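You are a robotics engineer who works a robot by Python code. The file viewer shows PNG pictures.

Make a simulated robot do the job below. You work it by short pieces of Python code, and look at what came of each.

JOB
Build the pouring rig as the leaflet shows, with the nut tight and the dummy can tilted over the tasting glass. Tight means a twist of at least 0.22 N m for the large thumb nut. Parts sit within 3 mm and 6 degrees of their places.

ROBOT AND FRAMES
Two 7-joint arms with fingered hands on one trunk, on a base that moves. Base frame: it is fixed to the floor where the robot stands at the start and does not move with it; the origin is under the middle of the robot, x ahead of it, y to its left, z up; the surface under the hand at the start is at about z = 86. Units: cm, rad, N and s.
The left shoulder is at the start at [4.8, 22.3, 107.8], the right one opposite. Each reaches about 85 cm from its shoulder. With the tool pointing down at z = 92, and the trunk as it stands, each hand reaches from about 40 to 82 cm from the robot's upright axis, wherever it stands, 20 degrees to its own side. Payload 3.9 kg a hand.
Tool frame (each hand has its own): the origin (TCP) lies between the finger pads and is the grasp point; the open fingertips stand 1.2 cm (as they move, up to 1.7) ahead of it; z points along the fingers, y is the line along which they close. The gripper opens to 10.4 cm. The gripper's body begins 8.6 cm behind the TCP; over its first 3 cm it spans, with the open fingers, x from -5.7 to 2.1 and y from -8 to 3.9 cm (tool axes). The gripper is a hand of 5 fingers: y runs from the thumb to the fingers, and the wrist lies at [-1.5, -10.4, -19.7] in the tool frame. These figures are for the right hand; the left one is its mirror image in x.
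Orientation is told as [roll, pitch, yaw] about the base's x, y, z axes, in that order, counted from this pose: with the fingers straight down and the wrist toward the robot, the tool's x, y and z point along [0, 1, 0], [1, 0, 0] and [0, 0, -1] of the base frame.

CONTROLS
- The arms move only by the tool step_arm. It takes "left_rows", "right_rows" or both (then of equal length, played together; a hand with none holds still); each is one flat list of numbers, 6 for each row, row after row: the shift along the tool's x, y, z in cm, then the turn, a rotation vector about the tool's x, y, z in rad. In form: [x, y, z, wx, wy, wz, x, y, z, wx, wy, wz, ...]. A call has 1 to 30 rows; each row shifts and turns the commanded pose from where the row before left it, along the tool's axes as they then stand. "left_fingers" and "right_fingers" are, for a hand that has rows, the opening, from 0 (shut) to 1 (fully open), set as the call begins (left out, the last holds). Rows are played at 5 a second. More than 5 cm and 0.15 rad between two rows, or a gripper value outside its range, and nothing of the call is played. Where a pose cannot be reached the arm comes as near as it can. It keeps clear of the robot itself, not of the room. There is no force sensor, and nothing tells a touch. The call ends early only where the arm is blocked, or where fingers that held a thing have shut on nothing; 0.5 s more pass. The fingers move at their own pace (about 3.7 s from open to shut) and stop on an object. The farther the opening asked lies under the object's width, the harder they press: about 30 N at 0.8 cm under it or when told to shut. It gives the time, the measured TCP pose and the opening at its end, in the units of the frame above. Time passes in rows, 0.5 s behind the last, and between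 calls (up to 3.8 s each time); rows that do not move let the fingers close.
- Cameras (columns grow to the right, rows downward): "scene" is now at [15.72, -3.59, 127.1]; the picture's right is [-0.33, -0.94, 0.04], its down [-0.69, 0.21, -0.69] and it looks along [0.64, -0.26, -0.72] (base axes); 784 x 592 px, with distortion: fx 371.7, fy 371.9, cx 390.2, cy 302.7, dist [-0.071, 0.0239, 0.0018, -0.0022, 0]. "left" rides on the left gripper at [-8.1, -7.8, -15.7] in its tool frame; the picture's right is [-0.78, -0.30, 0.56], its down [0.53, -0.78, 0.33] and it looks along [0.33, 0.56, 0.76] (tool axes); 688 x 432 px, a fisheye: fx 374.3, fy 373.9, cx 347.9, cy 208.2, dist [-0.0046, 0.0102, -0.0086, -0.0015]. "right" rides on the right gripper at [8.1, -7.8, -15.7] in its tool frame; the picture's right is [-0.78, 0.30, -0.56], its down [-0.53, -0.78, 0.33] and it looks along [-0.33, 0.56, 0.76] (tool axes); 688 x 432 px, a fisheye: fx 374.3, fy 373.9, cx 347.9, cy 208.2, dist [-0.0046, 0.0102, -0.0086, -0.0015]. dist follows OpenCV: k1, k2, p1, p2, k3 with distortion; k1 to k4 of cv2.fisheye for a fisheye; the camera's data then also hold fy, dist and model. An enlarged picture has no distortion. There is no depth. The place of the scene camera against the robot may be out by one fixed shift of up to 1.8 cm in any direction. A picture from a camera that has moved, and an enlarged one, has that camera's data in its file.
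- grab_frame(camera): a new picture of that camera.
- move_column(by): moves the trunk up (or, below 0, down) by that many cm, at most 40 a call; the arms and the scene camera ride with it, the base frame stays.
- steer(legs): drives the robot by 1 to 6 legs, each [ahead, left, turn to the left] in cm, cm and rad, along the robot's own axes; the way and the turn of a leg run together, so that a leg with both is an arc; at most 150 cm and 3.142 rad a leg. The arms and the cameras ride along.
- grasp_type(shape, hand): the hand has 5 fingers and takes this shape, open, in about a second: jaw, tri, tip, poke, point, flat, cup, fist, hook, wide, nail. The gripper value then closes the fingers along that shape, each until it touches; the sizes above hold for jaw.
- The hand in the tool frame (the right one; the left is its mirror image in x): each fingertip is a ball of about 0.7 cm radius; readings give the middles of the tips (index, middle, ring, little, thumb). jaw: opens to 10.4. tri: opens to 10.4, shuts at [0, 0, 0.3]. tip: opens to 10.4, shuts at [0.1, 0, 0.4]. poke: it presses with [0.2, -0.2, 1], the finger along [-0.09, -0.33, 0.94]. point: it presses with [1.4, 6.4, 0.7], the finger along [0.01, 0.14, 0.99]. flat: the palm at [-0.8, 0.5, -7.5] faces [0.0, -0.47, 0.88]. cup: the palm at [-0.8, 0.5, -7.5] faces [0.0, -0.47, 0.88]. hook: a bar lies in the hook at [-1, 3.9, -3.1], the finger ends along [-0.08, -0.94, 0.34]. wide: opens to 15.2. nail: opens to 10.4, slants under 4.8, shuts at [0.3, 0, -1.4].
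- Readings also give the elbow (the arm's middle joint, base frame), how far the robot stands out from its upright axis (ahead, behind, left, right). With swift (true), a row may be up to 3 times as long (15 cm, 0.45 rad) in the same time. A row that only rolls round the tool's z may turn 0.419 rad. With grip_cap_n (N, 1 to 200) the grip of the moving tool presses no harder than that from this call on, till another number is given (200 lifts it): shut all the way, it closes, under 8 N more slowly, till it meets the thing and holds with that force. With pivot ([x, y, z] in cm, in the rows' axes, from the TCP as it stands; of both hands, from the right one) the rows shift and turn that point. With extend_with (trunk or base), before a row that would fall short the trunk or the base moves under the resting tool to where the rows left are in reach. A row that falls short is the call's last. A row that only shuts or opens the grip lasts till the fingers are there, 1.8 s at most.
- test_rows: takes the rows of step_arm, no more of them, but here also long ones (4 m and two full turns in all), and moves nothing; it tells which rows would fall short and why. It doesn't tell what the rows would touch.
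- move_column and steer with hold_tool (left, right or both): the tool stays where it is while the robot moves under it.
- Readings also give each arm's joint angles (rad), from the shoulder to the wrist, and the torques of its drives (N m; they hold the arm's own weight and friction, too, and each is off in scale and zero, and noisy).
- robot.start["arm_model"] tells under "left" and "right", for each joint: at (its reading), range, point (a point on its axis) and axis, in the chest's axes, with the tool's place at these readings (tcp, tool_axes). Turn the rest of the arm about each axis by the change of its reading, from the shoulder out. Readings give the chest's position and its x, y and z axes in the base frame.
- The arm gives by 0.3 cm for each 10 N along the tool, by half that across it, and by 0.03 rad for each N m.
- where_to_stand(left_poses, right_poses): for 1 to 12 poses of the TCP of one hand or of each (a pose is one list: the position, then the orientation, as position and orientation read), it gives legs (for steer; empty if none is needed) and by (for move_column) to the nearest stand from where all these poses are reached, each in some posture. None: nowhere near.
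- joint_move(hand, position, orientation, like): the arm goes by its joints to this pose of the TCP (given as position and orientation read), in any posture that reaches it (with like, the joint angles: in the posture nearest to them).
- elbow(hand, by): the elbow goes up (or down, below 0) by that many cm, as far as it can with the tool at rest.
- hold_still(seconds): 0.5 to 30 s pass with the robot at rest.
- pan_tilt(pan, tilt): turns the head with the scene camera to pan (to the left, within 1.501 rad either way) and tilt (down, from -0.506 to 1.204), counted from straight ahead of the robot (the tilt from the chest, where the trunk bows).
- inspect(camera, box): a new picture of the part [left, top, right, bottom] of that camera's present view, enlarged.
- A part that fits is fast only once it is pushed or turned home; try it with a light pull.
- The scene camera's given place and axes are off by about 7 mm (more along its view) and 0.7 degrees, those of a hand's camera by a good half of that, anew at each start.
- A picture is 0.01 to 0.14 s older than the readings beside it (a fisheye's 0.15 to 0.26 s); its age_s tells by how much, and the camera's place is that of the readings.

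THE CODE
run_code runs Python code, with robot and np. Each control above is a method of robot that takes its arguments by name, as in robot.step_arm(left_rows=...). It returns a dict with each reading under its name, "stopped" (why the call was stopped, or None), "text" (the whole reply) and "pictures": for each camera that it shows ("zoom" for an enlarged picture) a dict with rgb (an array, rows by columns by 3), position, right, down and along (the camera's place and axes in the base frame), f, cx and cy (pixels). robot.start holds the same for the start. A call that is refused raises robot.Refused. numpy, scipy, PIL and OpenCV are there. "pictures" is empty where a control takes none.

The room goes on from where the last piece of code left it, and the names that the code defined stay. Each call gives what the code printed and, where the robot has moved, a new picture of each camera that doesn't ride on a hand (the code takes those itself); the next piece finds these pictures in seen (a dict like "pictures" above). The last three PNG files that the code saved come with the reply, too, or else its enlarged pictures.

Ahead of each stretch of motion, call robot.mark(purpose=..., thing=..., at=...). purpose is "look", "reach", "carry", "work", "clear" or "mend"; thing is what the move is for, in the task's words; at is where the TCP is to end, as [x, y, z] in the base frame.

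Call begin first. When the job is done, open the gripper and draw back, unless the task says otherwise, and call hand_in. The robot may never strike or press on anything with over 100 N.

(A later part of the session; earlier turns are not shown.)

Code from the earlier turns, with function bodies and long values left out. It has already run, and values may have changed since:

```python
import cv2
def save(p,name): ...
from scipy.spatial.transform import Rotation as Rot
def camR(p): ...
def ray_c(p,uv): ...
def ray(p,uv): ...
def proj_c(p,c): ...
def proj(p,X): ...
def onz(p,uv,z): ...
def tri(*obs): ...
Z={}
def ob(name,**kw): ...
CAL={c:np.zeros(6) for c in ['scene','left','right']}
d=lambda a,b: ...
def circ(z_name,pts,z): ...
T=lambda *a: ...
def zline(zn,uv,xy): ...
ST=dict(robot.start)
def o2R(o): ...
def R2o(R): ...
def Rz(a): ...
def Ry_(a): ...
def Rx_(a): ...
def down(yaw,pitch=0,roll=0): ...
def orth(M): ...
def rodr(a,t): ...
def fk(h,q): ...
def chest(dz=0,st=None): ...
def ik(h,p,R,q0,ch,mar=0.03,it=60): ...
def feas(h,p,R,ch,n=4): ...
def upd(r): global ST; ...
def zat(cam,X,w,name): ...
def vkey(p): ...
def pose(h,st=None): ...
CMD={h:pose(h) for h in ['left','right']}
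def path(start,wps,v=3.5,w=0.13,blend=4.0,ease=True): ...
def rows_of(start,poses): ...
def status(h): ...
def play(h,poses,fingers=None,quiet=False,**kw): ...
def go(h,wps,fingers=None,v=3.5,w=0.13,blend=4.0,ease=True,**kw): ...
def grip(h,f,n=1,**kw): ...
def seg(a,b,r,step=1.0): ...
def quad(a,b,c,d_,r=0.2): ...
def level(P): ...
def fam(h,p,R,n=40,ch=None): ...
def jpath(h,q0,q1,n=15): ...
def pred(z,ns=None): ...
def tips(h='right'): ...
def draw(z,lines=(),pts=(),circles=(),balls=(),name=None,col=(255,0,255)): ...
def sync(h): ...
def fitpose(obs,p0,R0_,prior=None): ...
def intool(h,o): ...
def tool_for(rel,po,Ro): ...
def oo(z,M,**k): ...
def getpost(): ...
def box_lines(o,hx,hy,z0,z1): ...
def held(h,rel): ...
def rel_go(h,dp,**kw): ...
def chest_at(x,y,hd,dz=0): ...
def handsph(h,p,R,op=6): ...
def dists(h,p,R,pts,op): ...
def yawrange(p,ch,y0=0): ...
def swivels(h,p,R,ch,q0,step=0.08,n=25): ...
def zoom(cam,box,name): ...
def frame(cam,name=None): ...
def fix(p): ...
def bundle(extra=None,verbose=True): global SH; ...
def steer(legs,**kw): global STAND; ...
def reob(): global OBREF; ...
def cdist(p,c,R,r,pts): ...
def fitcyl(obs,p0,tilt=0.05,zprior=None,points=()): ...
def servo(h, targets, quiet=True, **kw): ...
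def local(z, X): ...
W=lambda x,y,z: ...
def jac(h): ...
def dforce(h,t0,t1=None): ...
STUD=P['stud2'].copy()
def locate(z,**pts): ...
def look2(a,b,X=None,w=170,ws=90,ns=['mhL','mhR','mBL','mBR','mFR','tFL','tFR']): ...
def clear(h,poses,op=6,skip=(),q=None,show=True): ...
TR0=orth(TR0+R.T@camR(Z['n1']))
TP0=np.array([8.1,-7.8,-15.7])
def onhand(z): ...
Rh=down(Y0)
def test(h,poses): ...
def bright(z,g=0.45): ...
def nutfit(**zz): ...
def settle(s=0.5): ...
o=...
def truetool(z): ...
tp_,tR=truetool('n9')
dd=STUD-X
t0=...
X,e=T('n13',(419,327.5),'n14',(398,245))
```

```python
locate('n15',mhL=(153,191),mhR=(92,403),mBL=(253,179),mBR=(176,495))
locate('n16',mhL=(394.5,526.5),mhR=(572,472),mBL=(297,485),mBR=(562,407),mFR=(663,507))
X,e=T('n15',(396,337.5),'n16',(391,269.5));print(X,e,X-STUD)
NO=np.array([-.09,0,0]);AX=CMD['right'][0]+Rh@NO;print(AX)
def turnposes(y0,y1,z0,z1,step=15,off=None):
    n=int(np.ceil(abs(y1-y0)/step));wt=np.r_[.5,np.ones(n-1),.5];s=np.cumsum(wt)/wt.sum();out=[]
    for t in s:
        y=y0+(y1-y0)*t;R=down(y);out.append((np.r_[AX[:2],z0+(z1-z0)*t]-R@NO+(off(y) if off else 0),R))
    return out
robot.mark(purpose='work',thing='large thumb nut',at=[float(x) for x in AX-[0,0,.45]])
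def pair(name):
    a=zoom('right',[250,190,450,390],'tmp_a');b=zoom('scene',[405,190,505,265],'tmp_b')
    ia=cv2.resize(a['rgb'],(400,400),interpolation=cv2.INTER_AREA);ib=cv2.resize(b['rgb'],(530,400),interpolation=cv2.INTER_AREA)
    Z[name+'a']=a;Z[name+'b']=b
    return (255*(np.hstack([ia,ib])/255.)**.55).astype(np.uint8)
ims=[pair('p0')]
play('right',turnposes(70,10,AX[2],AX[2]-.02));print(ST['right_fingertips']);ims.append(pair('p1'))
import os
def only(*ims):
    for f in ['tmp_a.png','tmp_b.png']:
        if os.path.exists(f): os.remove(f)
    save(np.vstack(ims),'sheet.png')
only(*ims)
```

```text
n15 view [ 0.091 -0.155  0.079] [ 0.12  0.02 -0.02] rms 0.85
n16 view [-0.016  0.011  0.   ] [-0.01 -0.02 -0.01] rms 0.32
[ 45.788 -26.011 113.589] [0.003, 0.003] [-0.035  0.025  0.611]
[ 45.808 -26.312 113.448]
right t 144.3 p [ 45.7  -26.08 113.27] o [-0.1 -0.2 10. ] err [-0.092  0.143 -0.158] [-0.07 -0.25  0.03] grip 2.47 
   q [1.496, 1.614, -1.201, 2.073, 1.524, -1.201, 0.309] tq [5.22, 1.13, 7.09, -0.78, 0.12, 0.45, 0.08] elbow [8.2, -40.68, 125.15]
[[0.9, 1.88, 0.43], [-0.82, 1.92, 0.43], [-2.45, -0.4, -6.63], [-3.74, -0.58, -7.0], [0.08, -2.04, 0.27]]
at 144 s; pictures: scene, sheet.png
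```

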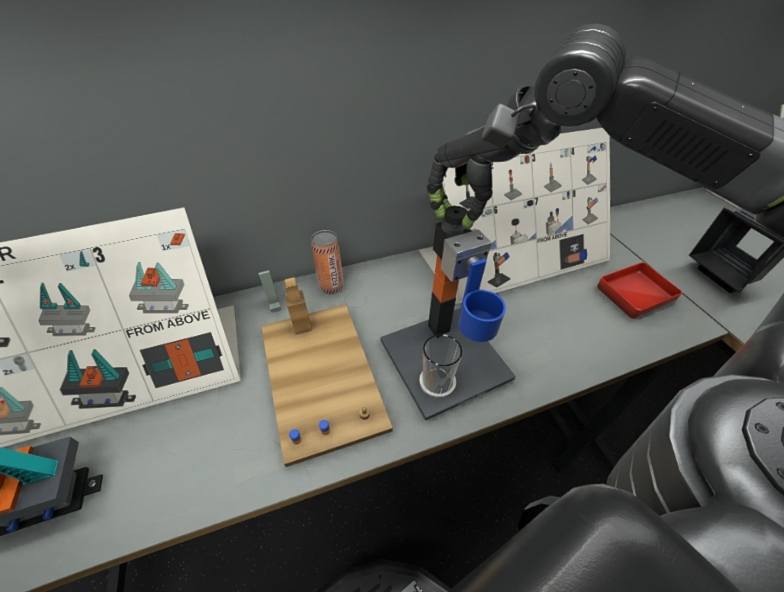

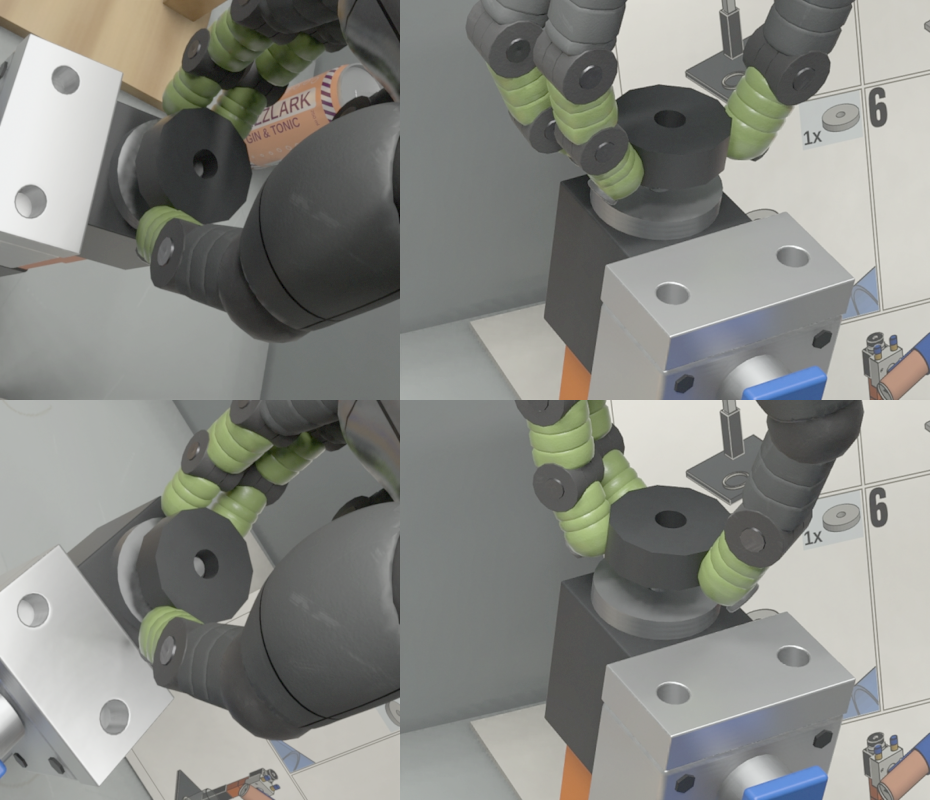

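```python
zc=AX[2]-.02
play('right',turnposes(10,-110,zc,zc-.04));zc-=.04;print(ST['right_fingertips']);ims=[pair('p0')]
grip('right',0.42,1);ims.append(pair('p1'))
play('right',turnposes(-110,130,zc,zc+.05,step=21));settle();zc+=.05;ims.append(pair('p2'))
only(*ims)
```

```text
right t 146.8 p [ 45.77 -26.14 113.32] o [   0.3   -0.2 -110.1] err [-0.122  0.203 -0.068] [-0.26 -0.21 -0.12] grip 2.54 
   q [2.269, 0.981, -2.201, 1.857, 1.588, -2.012, 2.601] tq [11.45, -5.86, 6.33, -2.19, 0.47, -1.04, -0.09] elbow [24.07, -34.48, 136.13]
[[0.94, 1.86, 0.39], [-0.91, 1.85, 0.45], [-2.45, -0.4, -6.63], [-3.74, -0.58, -7.0], [0.23, -2.09, 0.24]]
right t 148.2 p [ 45.72 -26.1  113.36] o [   0.2    0.1 -109.8] err [-0.172  0.243 -0.028] [-0.   -0.18  0.16] grip 4.25 
   q [2.265, 0.983, -2.197, 1.857, 1.587, -2.012, 2.594] tq [12.48, -5.37, 6.68, -2.68, -0.38, -0.67, -0.01] elbow [24.07, -34.48, 136.13]
right t 151.3 p [ 45.65 -26.17 113.33] o [ -0.3  -0.5 129.9] err [-0.089  0.2   -0.108] [ 0.58  0.11 -0.05] grip 4.27 
   q [2.075, 1.094, -2.049, 1.312, 2.381, -1.908, -1.997] tq [12.85, -6.08, 6.84, -2.31, 0.53, -0.29, 0.05] elbow [23.02, -36.52, 131.78]
right t 151.8 p [ 45.63 -26.12 113.3 ] o [ -0.2  -0.4 129.8] err [-0.109  0.25  -0.138] [ 0.42  0.13 -0.17] grip 4.27 
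   q [2.075, 1.094, -2.049, 1.316, 2.381, -1.904, -1.991] tq [13.62, -4.97, 6.97, -1.88, 0.6, -0.33, 0.06] elbow [23.02, -36.52, 131.78]
at 152 s; pictures: scene, sheet.png
```

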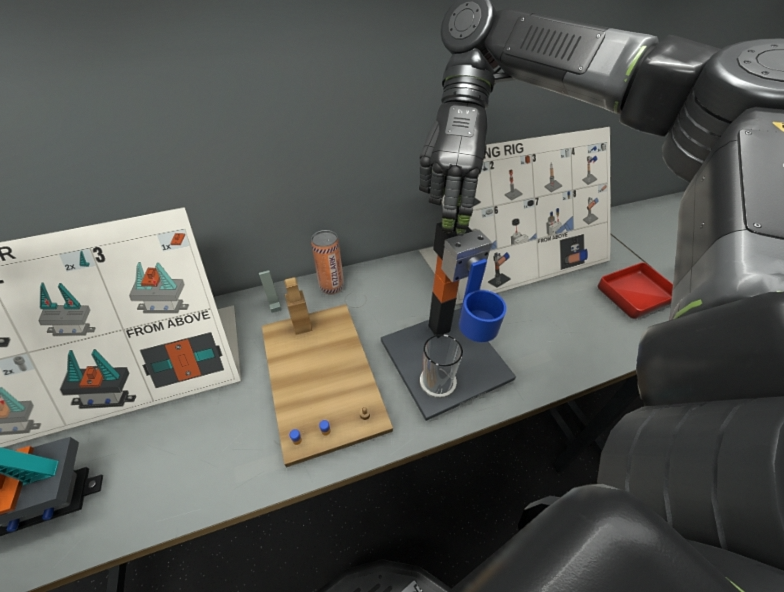

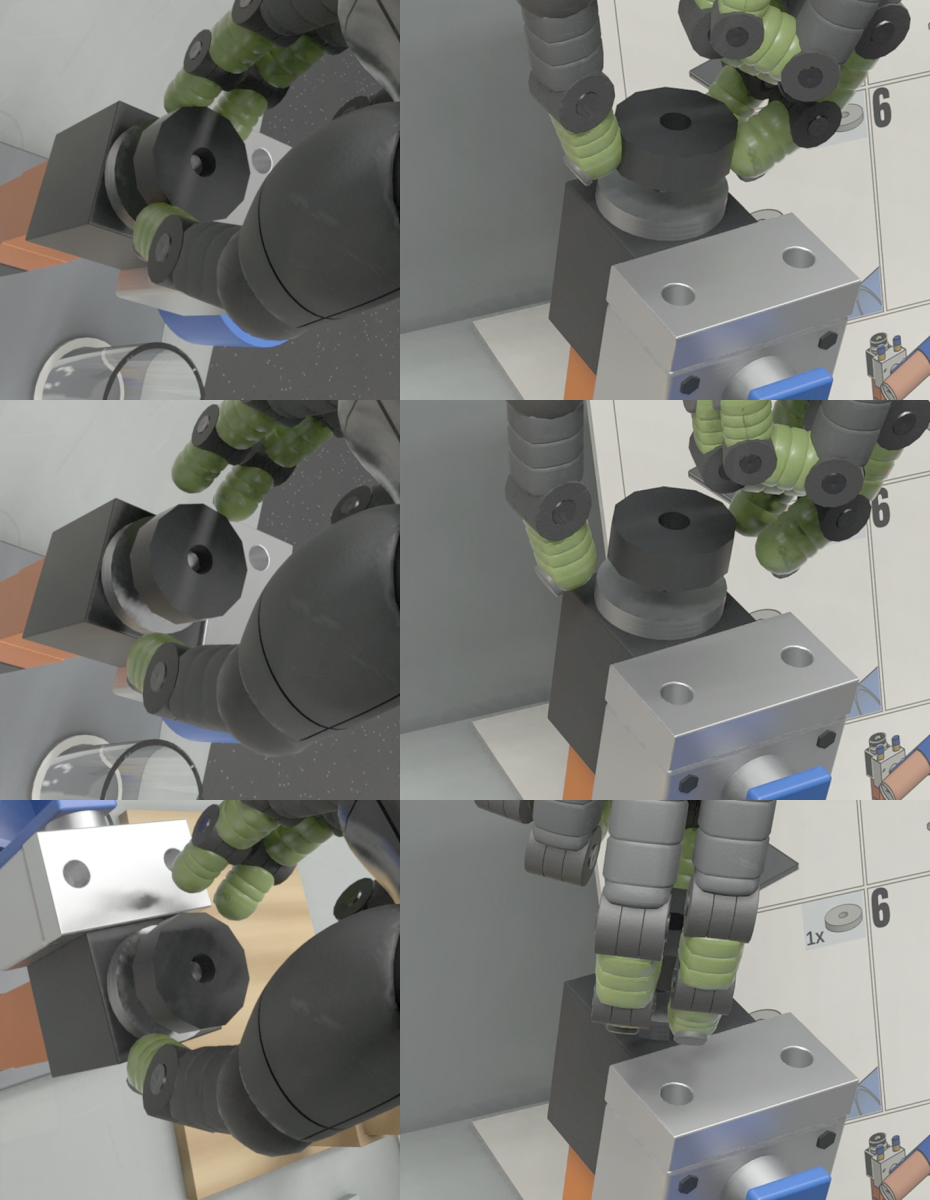

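```python
off=lambda y: down(y)@np.array([0,-.15*max(0,(y-70)/60),0])
def stroke(cap=10,y0=130,y1=-110,step=18):
    global zc
    R=down(y0);play('right',[(np.r_[AX[:2],zc]-R@NO+off(y0),R)]*2,0.0,quiet=True,grip_cap_n=cap)
    play('right',turnposes(y0,y1,zc,zc-.125*(y0-y1)/360-.04,step=step,off=off));zc-=.125*(y0-y1)/360+.04
def rewind(y0=-110,y1=130):
    global zc
    grip('right',0.42,1,quiet=True);print('open tq',ST['right_joint torques']);im=pair('po')
    play('right',turnposes(y0,y1,zc,zc+.04,step=21,off=off),quiet=True);zc+=.04;return im
stroke();ims=[pair('p0')]
if abs(ST['right_joint torques'][6])<.2:
    rewind();stroke();ims.append(pair('p1'))
only(*ims)
```

```text
right t 156.4 p [ 45.77 -26.15 113.07] o [  -0.2   -0.1 -110. ] err [-0.122  0.193 -0.245] [0.   0.18 0.05] grip 2.7 
   q [2.26, 0.981, -2.197, 1.848, 1.588, -2.011, 2.588] tq [13.63, -5.34, 7.18, -2.66, -0.62, -0.46, 0.08] elbow [23.85, -34.12, 136.01]
open tq [12.44, -5.65, 6.65, -2.64, -0.35, -0.66, 0.02]
right t 166.8 p [ 45.78 -26.21 113.08] o [   0.1    0.2 -110. ] err [-0.112  0.133 -0.151] [ 0.12 -0.17  0.05] grip 2.71 
   q [2.257, 0.988, -2.189, 1.857, 1.58, -2.014, 2.594] tq [11.38, -5.89, 6.48, -1.74, 0.51, -1.03, -0.05] elbow [23.83, -34.19, 136.12]
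at 167 s; pictures: scene, sheet.png
```

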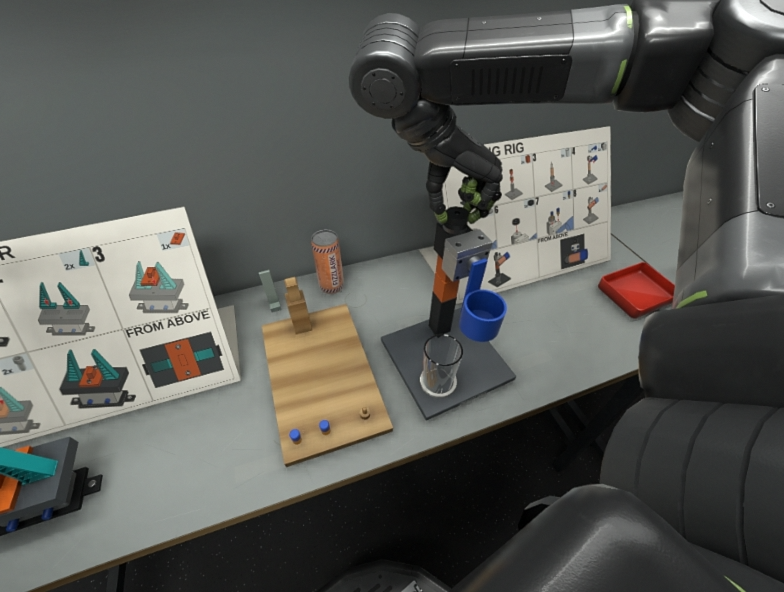

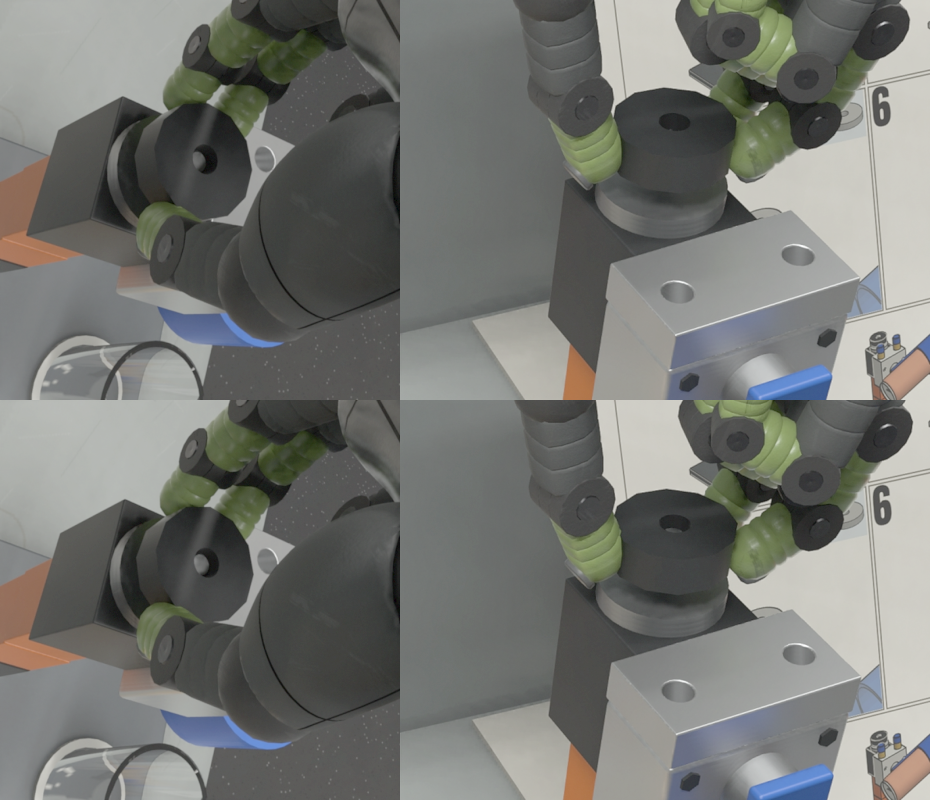

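```python
ims=[rewind()];stroke();ims.append(pair('p0'))
if abs(ST['right_joint torques'][6])<.2:
    rewind();stroke();ims.append(pair('p1'))
only(*ims)
```

```text
open tq [12.68, -5.06, 6.75, -2.52, -0.36, -0.66, 0.0]
right t 176.8 p [ 46.   -26.13 112.86] o [   0.3    0.1 -109.9] err [ 0.108  0.213 -0.288] [ 0.01 -0.31  0.11] grip 2.56 
   q [2.239, 0.986, -2.176, 1.854, 1.574, -2.014, 2.599] tq [12.88, -5.52, 7.25, -2.47, 0.09, -0.23, -0.05] elbow [24.46, -34.23, 135.48]
open tq [12.95, -5.17, 6.83, -2.6, -0.35, -0.67, 0.02]
right t 187.1 p [ 45.79 -26.17 112.85] o [  -0.1    0.2 -109.6] err [-0.102  0.173 -0.215] [0.2  0.05 0.39] grip 2.28 
   q [2.243, 0.986, -2.182, 1.85, 1.576, -2.011, 2.588] tq [12.92, -6.79, 7.82, -2.95, -0.33, -0.36, 0.03] elbow [24.01, -34.47, 135.91]
at 187 s; pictures: scene, sheet.png
```

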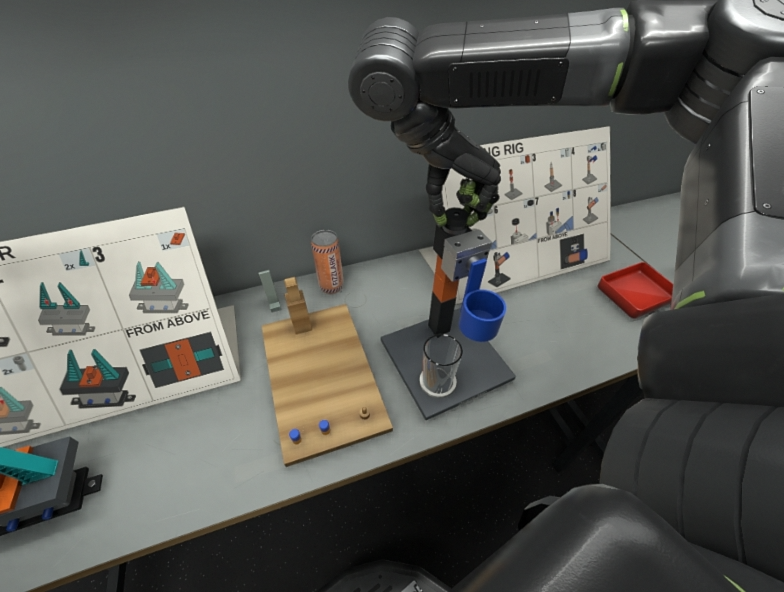

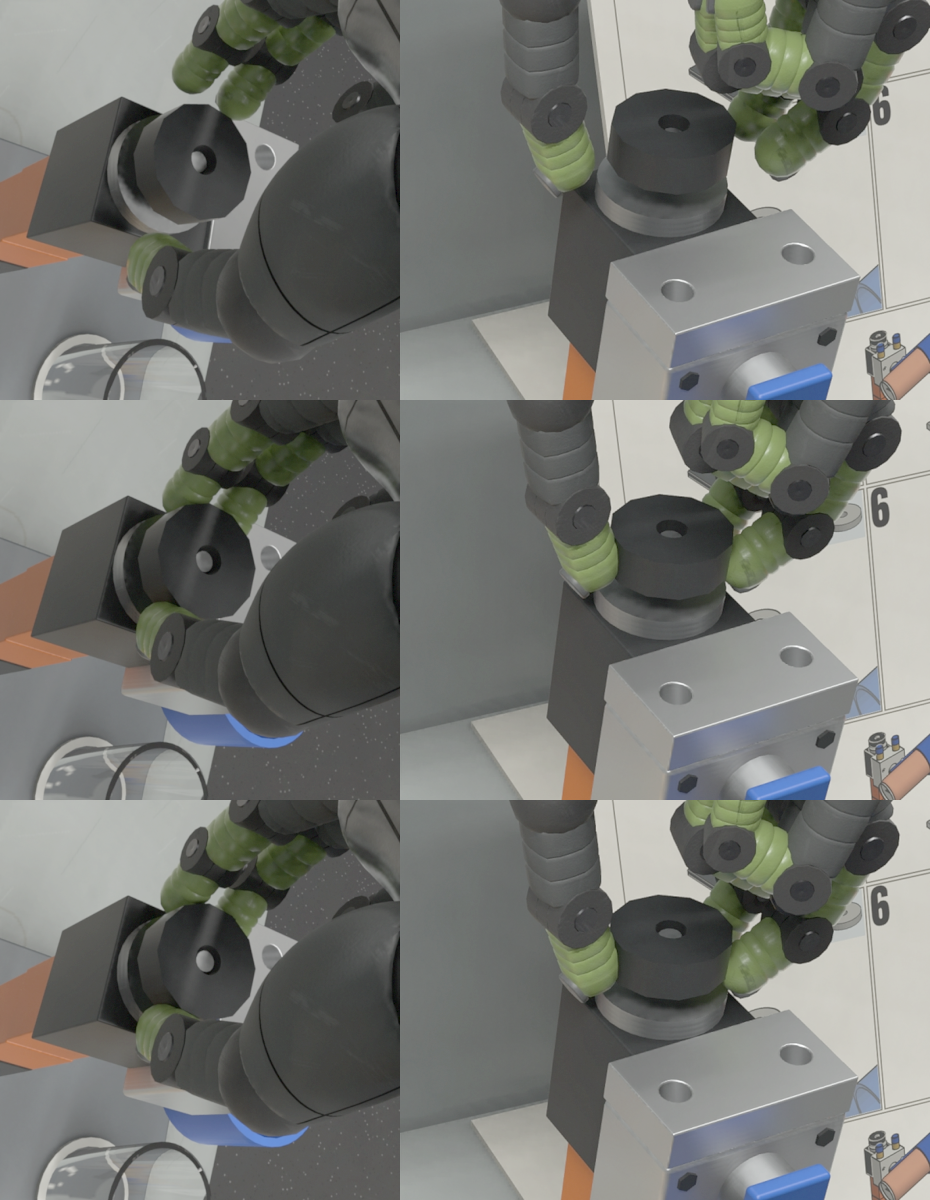

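```python
look2('n17','n18',STUD+[0,0,0],w=170,ws=80,ns=['mhL','mhR','mBL','mBR','mFR','stud2']);bright('n17');bright('n18');print(ST['right_fingertips'])
```

```text
n17 {'mhL': (412, 525), 'mhR': (438, 289), 'mBL': (310, 563), 'mBR': (366, 200), 'mFR': (506, 265), 'stud2': (298, 301)}
n18 {'mhL': (409, 527), 'mhR': (632, 458), 'mBL': (287, 475), 'mBR': (620, 376), 'mFR': (746, 503), 'stud2': (399, 239)}
[[0.83, 1.88, 0.34], [-0.93, 1.99, 0.46], [-2.52, -0.51, -6.48], [-3.74, -0.55, -7.02], [0.01, -2.1, 0.3]]
at 187 s; pictures: n17.png, n18.png
```

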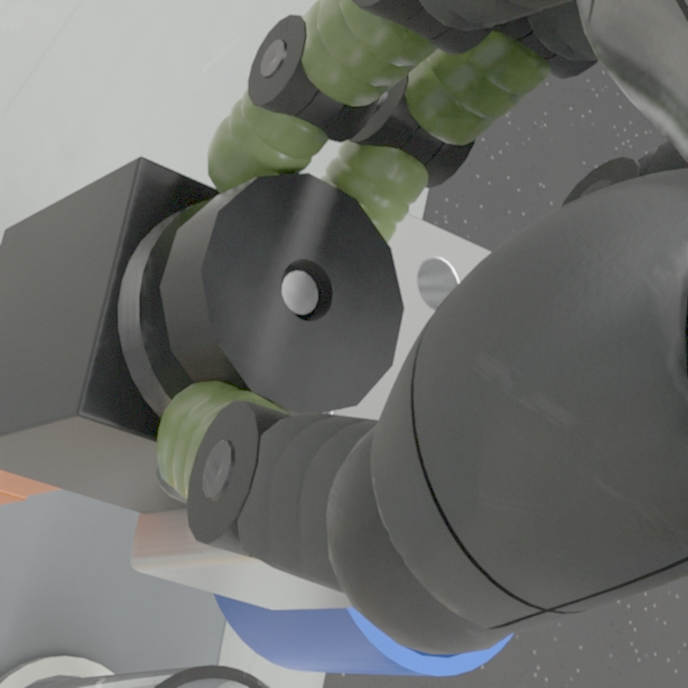

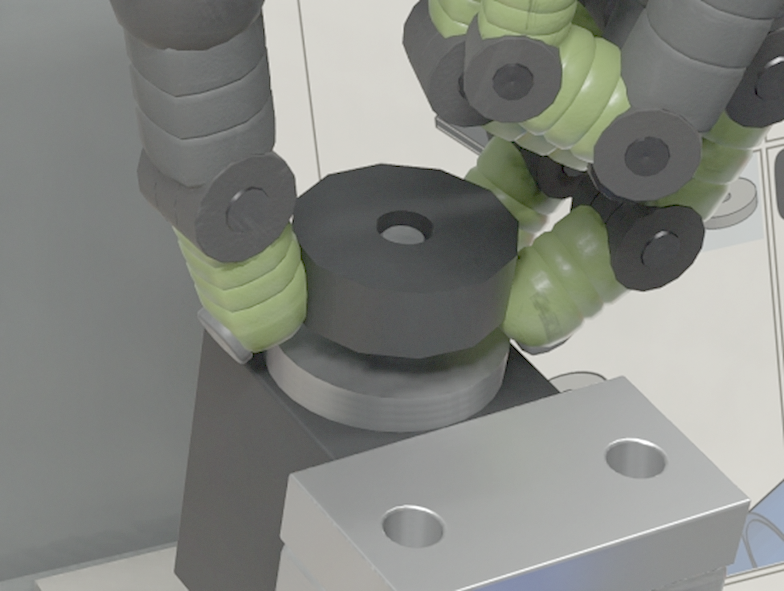

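```python
LOG=[]
_upd=upd
def upd(r):
    for k,v in r.items():
        if k!='pictures': ST[k]=v
    if 'right_joint torques' in r: LOG.append((r['t'],np.array(r['right_joint angles']),np.array(r['right_joint torques']),r['right_grip_width']))
    return r
grip('right',0.42,1,quiet=True)
play('right',turnposes(-110,130,zc,zc+.22,step=21,off=off));zc+=.22;tb=np.array(ST['right_joint torques'])
grip('right',0.0,2,grip_cap_n=10);ims=[pair('p0')];yy=130
def part(dy,step=15):
    global zc,yy
    play('right',turnposes(yy,yy-dy,zc,zc-.125*dy/360,step=step,off=off));zc-=.125*dy/360;yy-=dy;print(ST['right_fingertips'])
for i in range(2):
    part(60);ims.append(pair('p1'))
    if abs(ST['right_joint torques'][6]-.03)>.15: break
only(*ims)
```

```text
right t 192.0 p [ 45.63 -26.21 113.03] o [ -0.2  -0.2 130.2] err [-0.205  0.275 -0.255] [ 0.32 -0.03  0.23] grip 4.26 
   q [2.051, 1.096, -2.021, 1.309, 2.363, -1.911, -1.997] tq [13.69, -5.18, 6.84, -1.86, 0.62, -0.27, 0.05] elbow [23.11, -36.17, 131.26]
right t 193.8 p [ 45.59 -26.28 113.05] o [  0.   -0.1 130.2] err [-0.245  0.205 -0.235] [0.04 0.04 0.23] grip 2.42 
   q [2.049, 1.094, -2.021, 1.311, 2.361, -1.909, -1.997] tq [13.93, -6.41, 7.85, -2.75, 0.62, 0.12, -0.08] elbow [23.0, -36.02, 131.36]
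right t 195.2 p [ 45.64 -26.15 112.96] o [ 0.   0.  70.2] err [-0.083  0.131 -0.304] [0.   0.   0.24] grip 2.36 
   q [2.164, 1.431, -1.981, 1.641, 2.211, -1.396, -1.031] tq [11.06, -7.42, 9.13, -1.86, 0.52, 1.07, 0.0] elbow [13.86, -40.03, 127.77]
[[0.85, 1.86, 0.33], [-0.88, 1.99, 0.46], [-2.58, -0.51, -6.52], [-3.62, -0.61, -6.97], [-0.03, -2.06, 0.36]]
right t 196.6 p [ 45.76 -26.09 112.79] o [ 0.2  0.  10.1] err [-0.032  0.133 -0.453] [0.17 0.03 0.14] grip 2.36 
   q [2.157, 1.616, -1.861, 2.07, 1.508, -1.215, 0.3] tq [7.15, -6.45, 8.54, -2.14, -0.79, 0.62, -0.01] elbow [8.54, -40.77, 124.38]
[[0.85, 1.86, 0.33], [-0.88, 1.99, 0.46], [-2.58, -0.51, -6.52], [-3.62, -0.61, -6.97], [-0.03, -2.06, 0.36]]
at 197 s; pictures: scene, sheet.png
```

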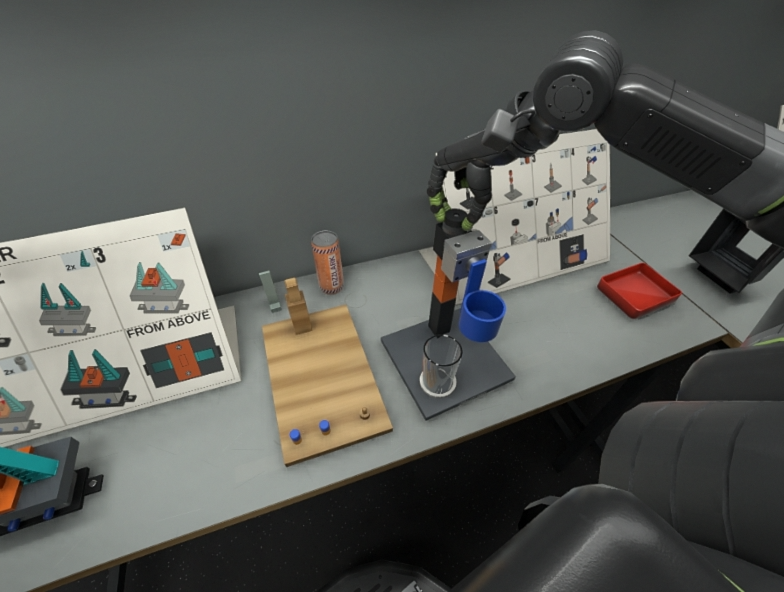

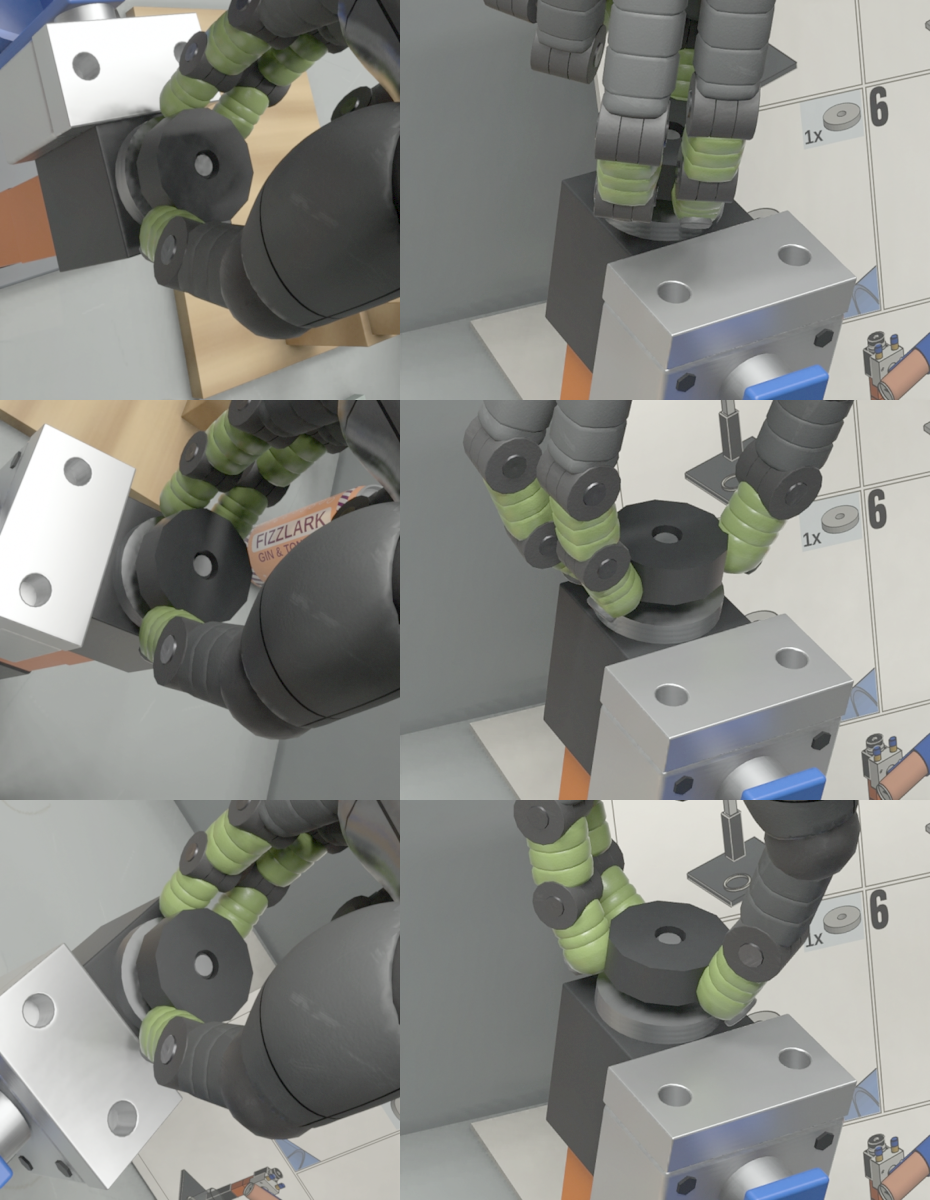

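```python
ims=[]
for i in range(2):
    part(60);ims.append(pair('p1'))
    if abs(ST['right_joint torques'][6]-.03)>.15: break
only(*ims)
```

```text
right t 198.1 p [ 45.95 -26.06 112.81] o [  0.3  -0.1 -49.6] err [ 0.074  0.194 -0.412] [ 0.1  -0.29  0.44] grip 2.36 
   q [2.112, 1.361, -1.869, 2.19, 1.138, -1.735, 1.592] tq [8.65, -5.84, 7.29, -1.9, -0.36, -0.28, -0.05] elbow [15.77, -39.57, 128.84]
[[0.85, 1.86, 0.33], [-0.88, 1.99, 0.46], [-2.58, -0.51, -6.52], [-3.62, -0.61, -6.97], [-0.06, -2.02, 0.27]]
right t 199.6 p [ 45.95 -26.16 112.72] o [   0.2   -0.3 -110.1] err [ 0.058  0.183 -0.481] [-0.38 -0.04 -0.12] grip 2.39 
   q [2.222, 0.99, -2.159, 1.855, 1.566, -2.026, 2.606] tq [12.44, -6.46, 7.45, -1.96, 0.45, -0.63, -0.05] elbow [24.31, -34.54, 135.38]
[[0.85, 1.86, 0.33], [-0.88, 1.99, 0.46], [-2.58, -0.51, -6.52], [-3.62, -0.61, -6.97], [0.07, -2.13, 0.34]]
at 200 s; pictures: scene, sheet.png
```

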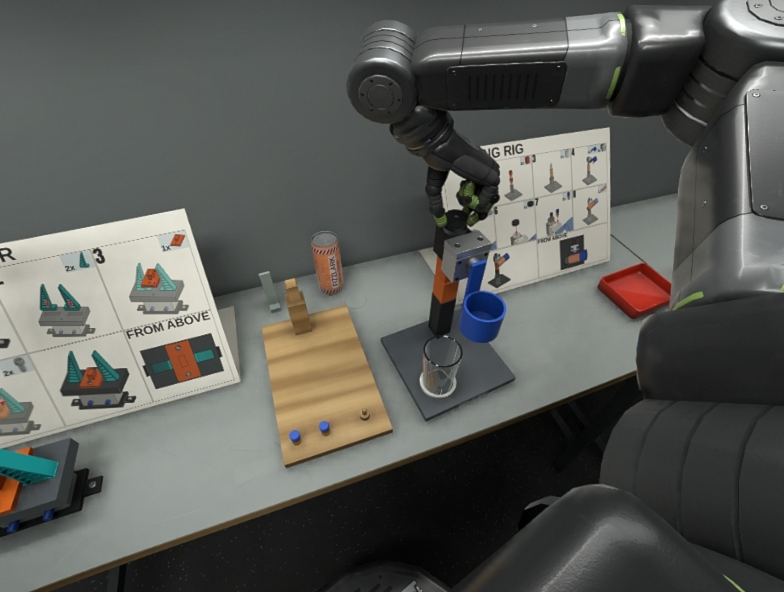

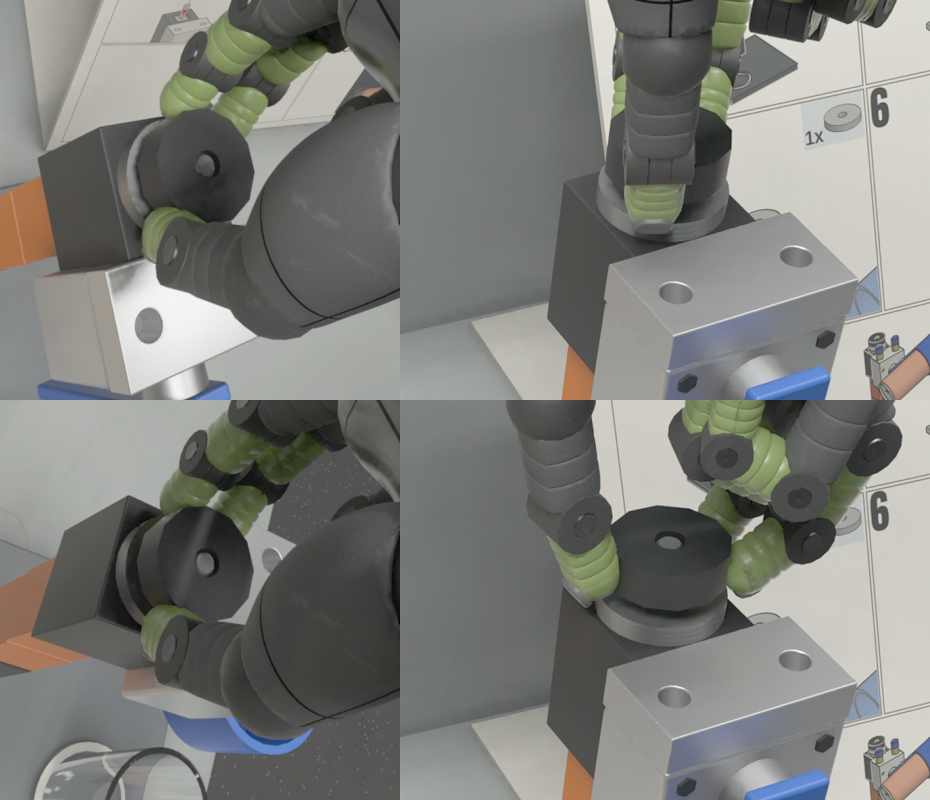

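```python
grip('right',0.42,1,quiet=True)
play('right',turnposes(-110,130,zc,zc+.12,step=21,off=off));zc+=.12
grip('right',0.0,2,grip_cap_n=10);ims=[pair('p0')];yy=130
for i in range(2):
    part(40);ims.append(pair('p1'))
    if abs(ST['right_joint torques'][6]-.03)>.15: break
only(*ims)
```

```text
right t 204.3 p [ 45.78 -26.26 113.06] o [ -0.3  -0.1 130.4] err [-0.055  0.225 -0.261] [ 0.27 -0.23  0.41] grip 4.5 
   q [2.056, 1.091, -2.035, 1.309, 2.367, -1.904, -2.004] tq [12.84, -5.7, 6.85, -1.92, 0.72, -0.4, -0.02] elbow [23.28, -36.28, 131.85]
right t 206.3 p [ 45.83 -26.22 113.07] o [  0.   -0.2 130.2] err [-0.005  0.265 -0.251] [0.13 0.11 0.18] grip 2.84 
   q [2.056, 1.087, -2.035, 1.306, 2.368, -1.906, -2.0] tq [13.53, -5.2, 7.07, -1.9, 0.59, -0.34, 0.02] elbow [23.44, -36.26, 131.5]
right t 207.5 p [ 45.65 -26.11 112.94] o [ 0.2 -0.2 90.1] err [-0.068  0.252 -0.367] [0.17 0.23 0.07] grip 2.77 
   q [2.178, 1.309, -2.068, 1.501, 2.351, -1.559, -1.386] tq [10.51, -7.08, 7.53, -0.51, 1.1, -0.02, 0.16] elbow [16.99, -39.24, 129.62]
[[0.88, 1.78, 0.3], [-0.88, 1.95, 0.31], [-2.45, -0.5, -6.55], [-3.67, -0.55, -6.96], [-0.23, -2.18, 0.33]]
right t 209.5 p [ 45.68 -26.07 112.92] o [ 0.4 -0.1 50.6] err [-0.059  0.184 -0.374] [0.3  0.27 0.59] grip 2.73 
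   q [2.243, 1.531, -2.002, 1.789, 2.03, -1.271, -0.642] tq [7.05, -7.47, 7.38, -1.0, 0.6, 0.15, 0.11] elbow [11.02, -40.67, 126.12]
[[0.88, 1.9, 0.26], [-0.79, 1.97, 0.37], [-2.45, -0.5, -6.55], [-3.67, -0.55, -6.96], [-0.06, -2.15, 0.24]]
at 210 s; pictures: scene, sheet.png
```

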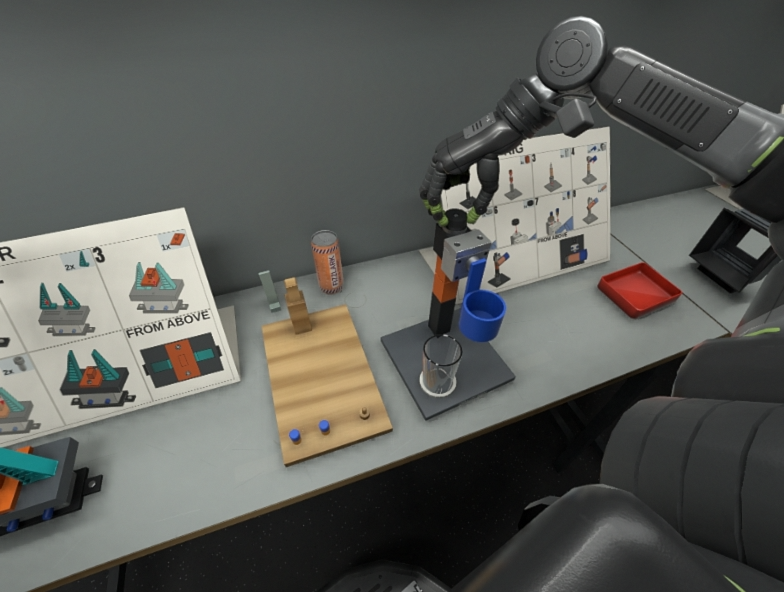

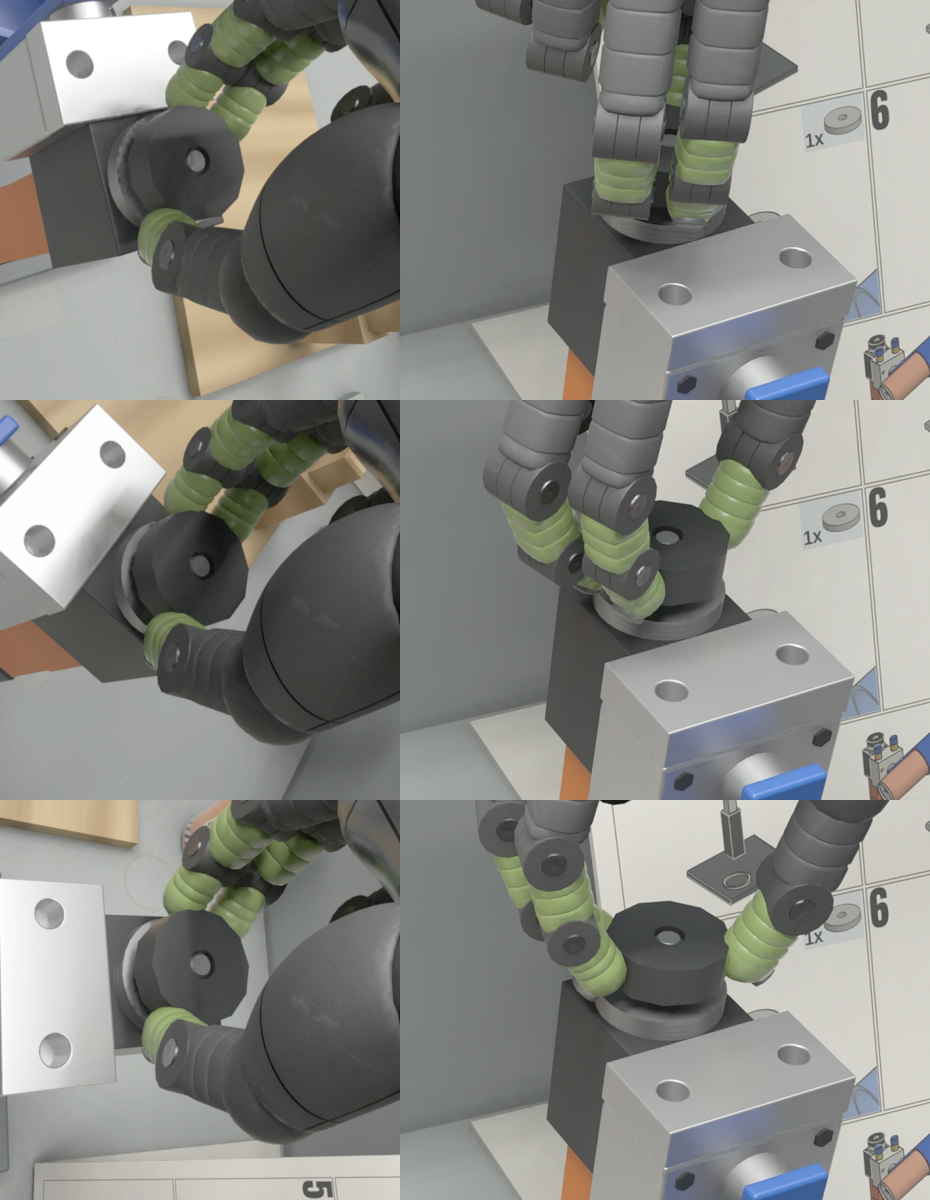

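```python
from scipy.ndimage import map_coordinates,gaussian_filter
from scipy.optimize import minimize
def nutangle(z,c0=None):
    p=fix(Z[z]);g=gaussian_filter((p['rgb']/255.)**.5,(1.2,1.2,0))
    c0=STUD+[0,0,.05] if c0 is None else c0
    Rc=camR(p);t=np.linspace(.1,.9,7)[:,None]
    def score(x):
        c=c0+Rc[:,0]*x[1]+Rc[:,1]*x[2];a=np.radians(x[0]+30*np.arange(13));V=proj(p,c+x[3]*np.c_[np.cos(a),np.sin(a),0*a])
        E=V[1:]-V[:-1];n=np.c_[E[:,1],-E[:,0]];n/=np.linalg.norm(n,axis=1,keepdims=True)
        Q=(V[:-1,None]+t[None]*E[:,None]).reshape(-1,2);n=np.repeat(n,7,0)
        f=lambda Q:np.stack([map_coordinates(g[...,k],[Q[:,1],Q[:,0]],order=1,mode='nearest') for k in range(3)],1)
        return -np.sqrt(np.linalg.norm(f(Q+1.5*n)-f(Q-1.5*n),axis=1)).mean()
    G=sorted([(score([a,u,v,1.685]),a,u,v) for a in range(0,30,10) for u in np.arange(-.4,.41,.05) for v in np.arange(-.4,.41,.05)])[:3]
    best=min([minimize(score,[a,u,v,1.685],method='Nelder-Mead',options=dict(initial_simplex=np.array([a,u,v,1.685])+np.vstack([np.zeros(4),np.diag([5,.03,.03,.02])]),xatol=.005,fatol=1e-5)) for _,_,u,v in G for a in(0,10,20)],key=lambda s:s.fun)
    x=best.x;c=c0+Rc[:,0]*x[1]+Rc[:,1]*x[2];a=np.radians(x[0]+30*np.arange(13))
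    return round(x[0]%30,1),round(-best.fun,3),c+x[3]*np.c_[np.cos(a),np.sin(a),0*a]
def state(tag):
    upd(robot.hold_still(seconds=.5));pair('p1');a=nutangle('p1a');b=nutangle('p1b')
    tq=(LOG[-1][2]+LOG[-2][2])/2
    print(tag,'yaw',np.degrees(ST['right_orientation'][2]).round(1),'nut',a[:2],b[:2],'tq',tq,'grip',ST['right_grip_width'],[ST['right_fingertips'][i] for i in(0,1,4)]);return a,b,tq
a,b,tq=state('start')
grip('right',0.0,2,grip_cap_n=28,quiet=True);a,b,tq=state('cap28')
for i in range(2):
    play('right',turnposes(yy,yy-10,zc,zc,step=5,off=off),quiet=True);yy-=10;a,b,tq=state(yy)
    if tq[6]>.35: break
only(pair('p1'));draw('p1a',lines=[a[2]]);draw('p1b',lines=[b[2]])
```

```text
start yaw 50.6 nut (np.float64(17.4), np.float64(0.445)) (np.float64(18.0), np.float64(0.524)) tq [ 7.145 -7.705  7.315 -1.055  0.525  0.14   0.115] grip 2.73 [[0.77, 1.86, 0.32], [-0.87, 1.96, 0.43], [0.11, -2.12, 0.37]]
cap28 yaw 50.5 nut (np.float64(16.7), np.float64(0.372)) (np.float64(17.9), np.float64(0.465)) tq [ 7.34 -7.29  7.03 -0.2   0.68 -0.06  0.14] grip 2.21 [[0.91, 1.72, 0.36], [-0.75, 1.89, 0.42], [0.16, -1.98, 0.19]]
40 yaw 40.7 nut (np.float64(8.6), np.float64(0.389)) (np.float64(8.8), np.float64(0.486)) tq [ 6.25  -7.205  6.93  -1.74  -0.26   0.485  0.035] grip 2.25 [[0.91, 1.72, 0.36], [-1.04, 1.89, 0.44], [0.0, -1.98, 0.21]]
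30 yaw 30.4 nut (np.float64(27.8), np.float64(0.371)) (np.float64(27.3), np.float64(0.479)) tq [ 6.87  -7.47   7.61  -1.645 -0.12   0.85   0.045] grip 2.25 [[0.91, 1.72, 0.36], [-1.04, 1.89, 0.44], [0.0, -1.95, 0.19]]
at 215 s; pictures: scene, sheet.png, p1a.png, p1b.png
```

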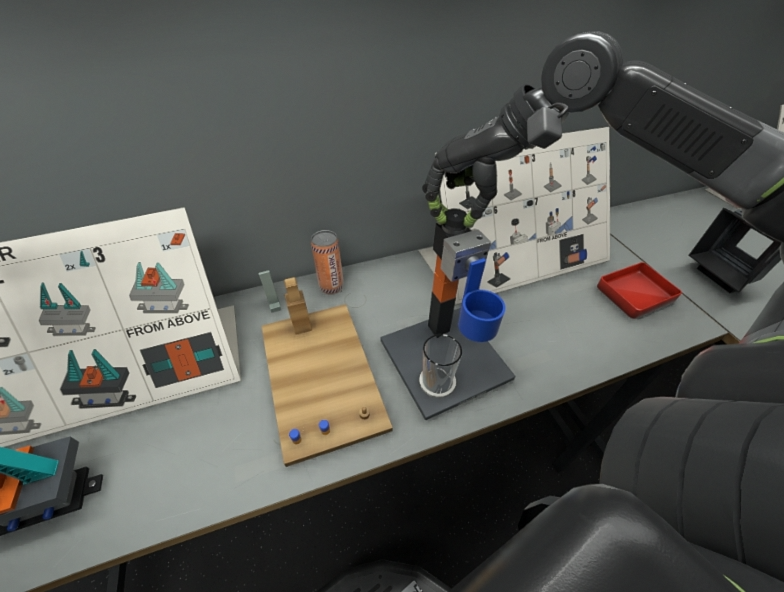

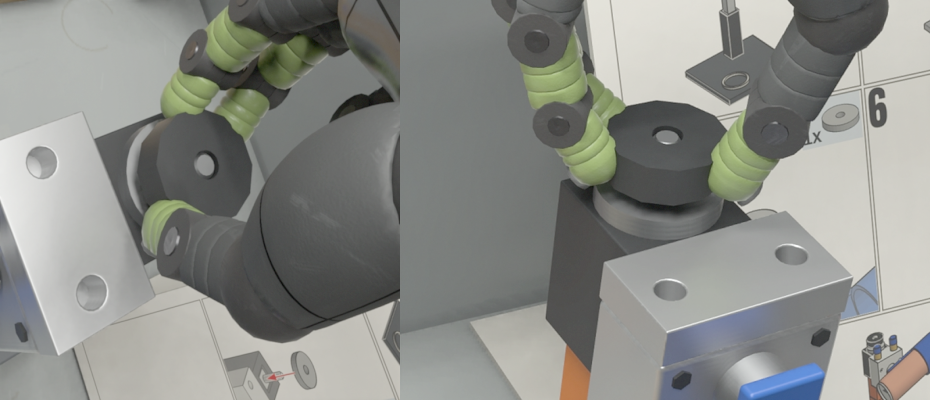

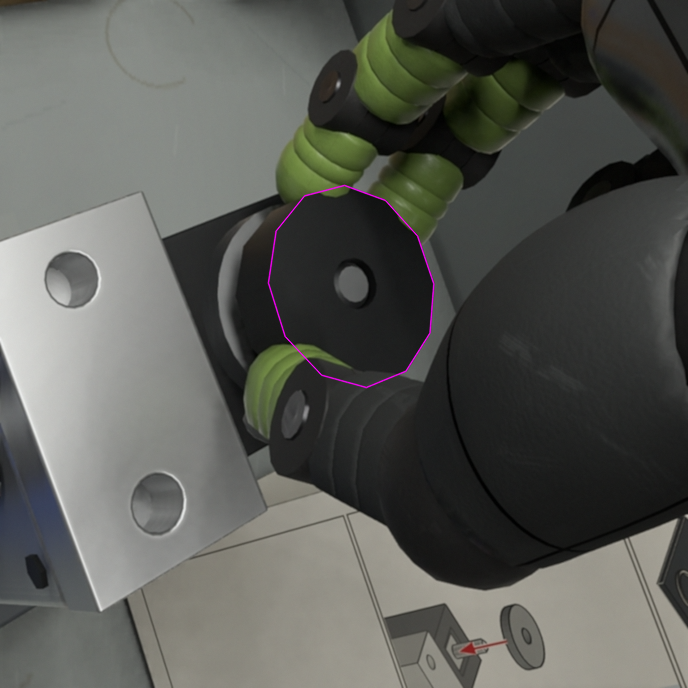

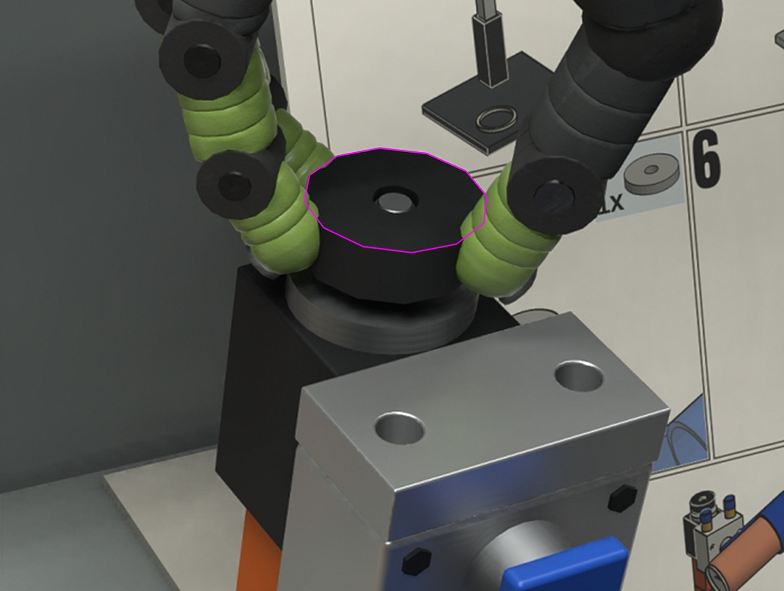

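```python
def twist(q,tq):
    x,R,pts,axs=fk('right',np.array(q));tw=np.linalg.solve(axs[4:7],np.array(tq)[4:7]);r=x+R@[0,0,.3]-pts[5];r/=np.linalg.norm(r)
    return round(float(tw@r/(r@R[:,2])),3)
free=[([2.265,0.983,-2.197,1.857,1.587,-2.012,2.594],[12.48,-5.37,6.68,-2.68,-0.36,-0.665,0.008]),([2.075,1.094,-2.049,1.316,2.381,-1.904,-1.991],[13.62,-4.97,6.97,-1.88,0.62,-0.32,0.035]),
([1.564,1.429,-1.25,1.637,2.129,-1.51,-0.948],[9.9,0.5,7.81,-1.03,0.64,0.395,0.01]),([1.548,1.553,-1.272,1.876,1.868,-1.251,-0.368],[7.47,0.07,7.72,-1.5,0.29,0.64,-0.01]),([1.241,0.834,-1.724,2.316,0.517,-1.66,1.922],[12.16,1.52,6.14,1.46,-0.63,-0.29,0.01])]
print([twist(*f) for f in free])
for t,q,tq,g in LOG: print(t,g,q[6],twist(q,tq))
```

```text
[-0.047, -0.02, -0.055, -0.075, -0.031]
188.9 4.26 2.587 -0.032
192.0 4.26 -1.997 0.007
193.8 2.42 -1.997 -0.06
195.2 2.36 -1.031 0.044
196.6 2.36 0.3 0.041
198.1 2.36 1.592 -0.034
199.6 2.39 2.606 0.057
201.2 4.5 2.601 -0.033
204.3 4.5 -2.004 -0.095
206.3 2.84 -2.0 -0.04
207.5 2.77 -1.386 0.056
209.5 2.73 -0.642 0.015
210.0 2.73 -0.642 0.056
210.9 2.21 -0.639 0.036
211.4 2.21 -0.639 0.011
212.3 2.25 -0.431 0.121
212.8 2.25 -0.431 0.081
214.1 2.25 -0.183 0.027
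214.6 2.25 -0.183 0.062
at 215 s; pictures: none, as the robot has not moved
```

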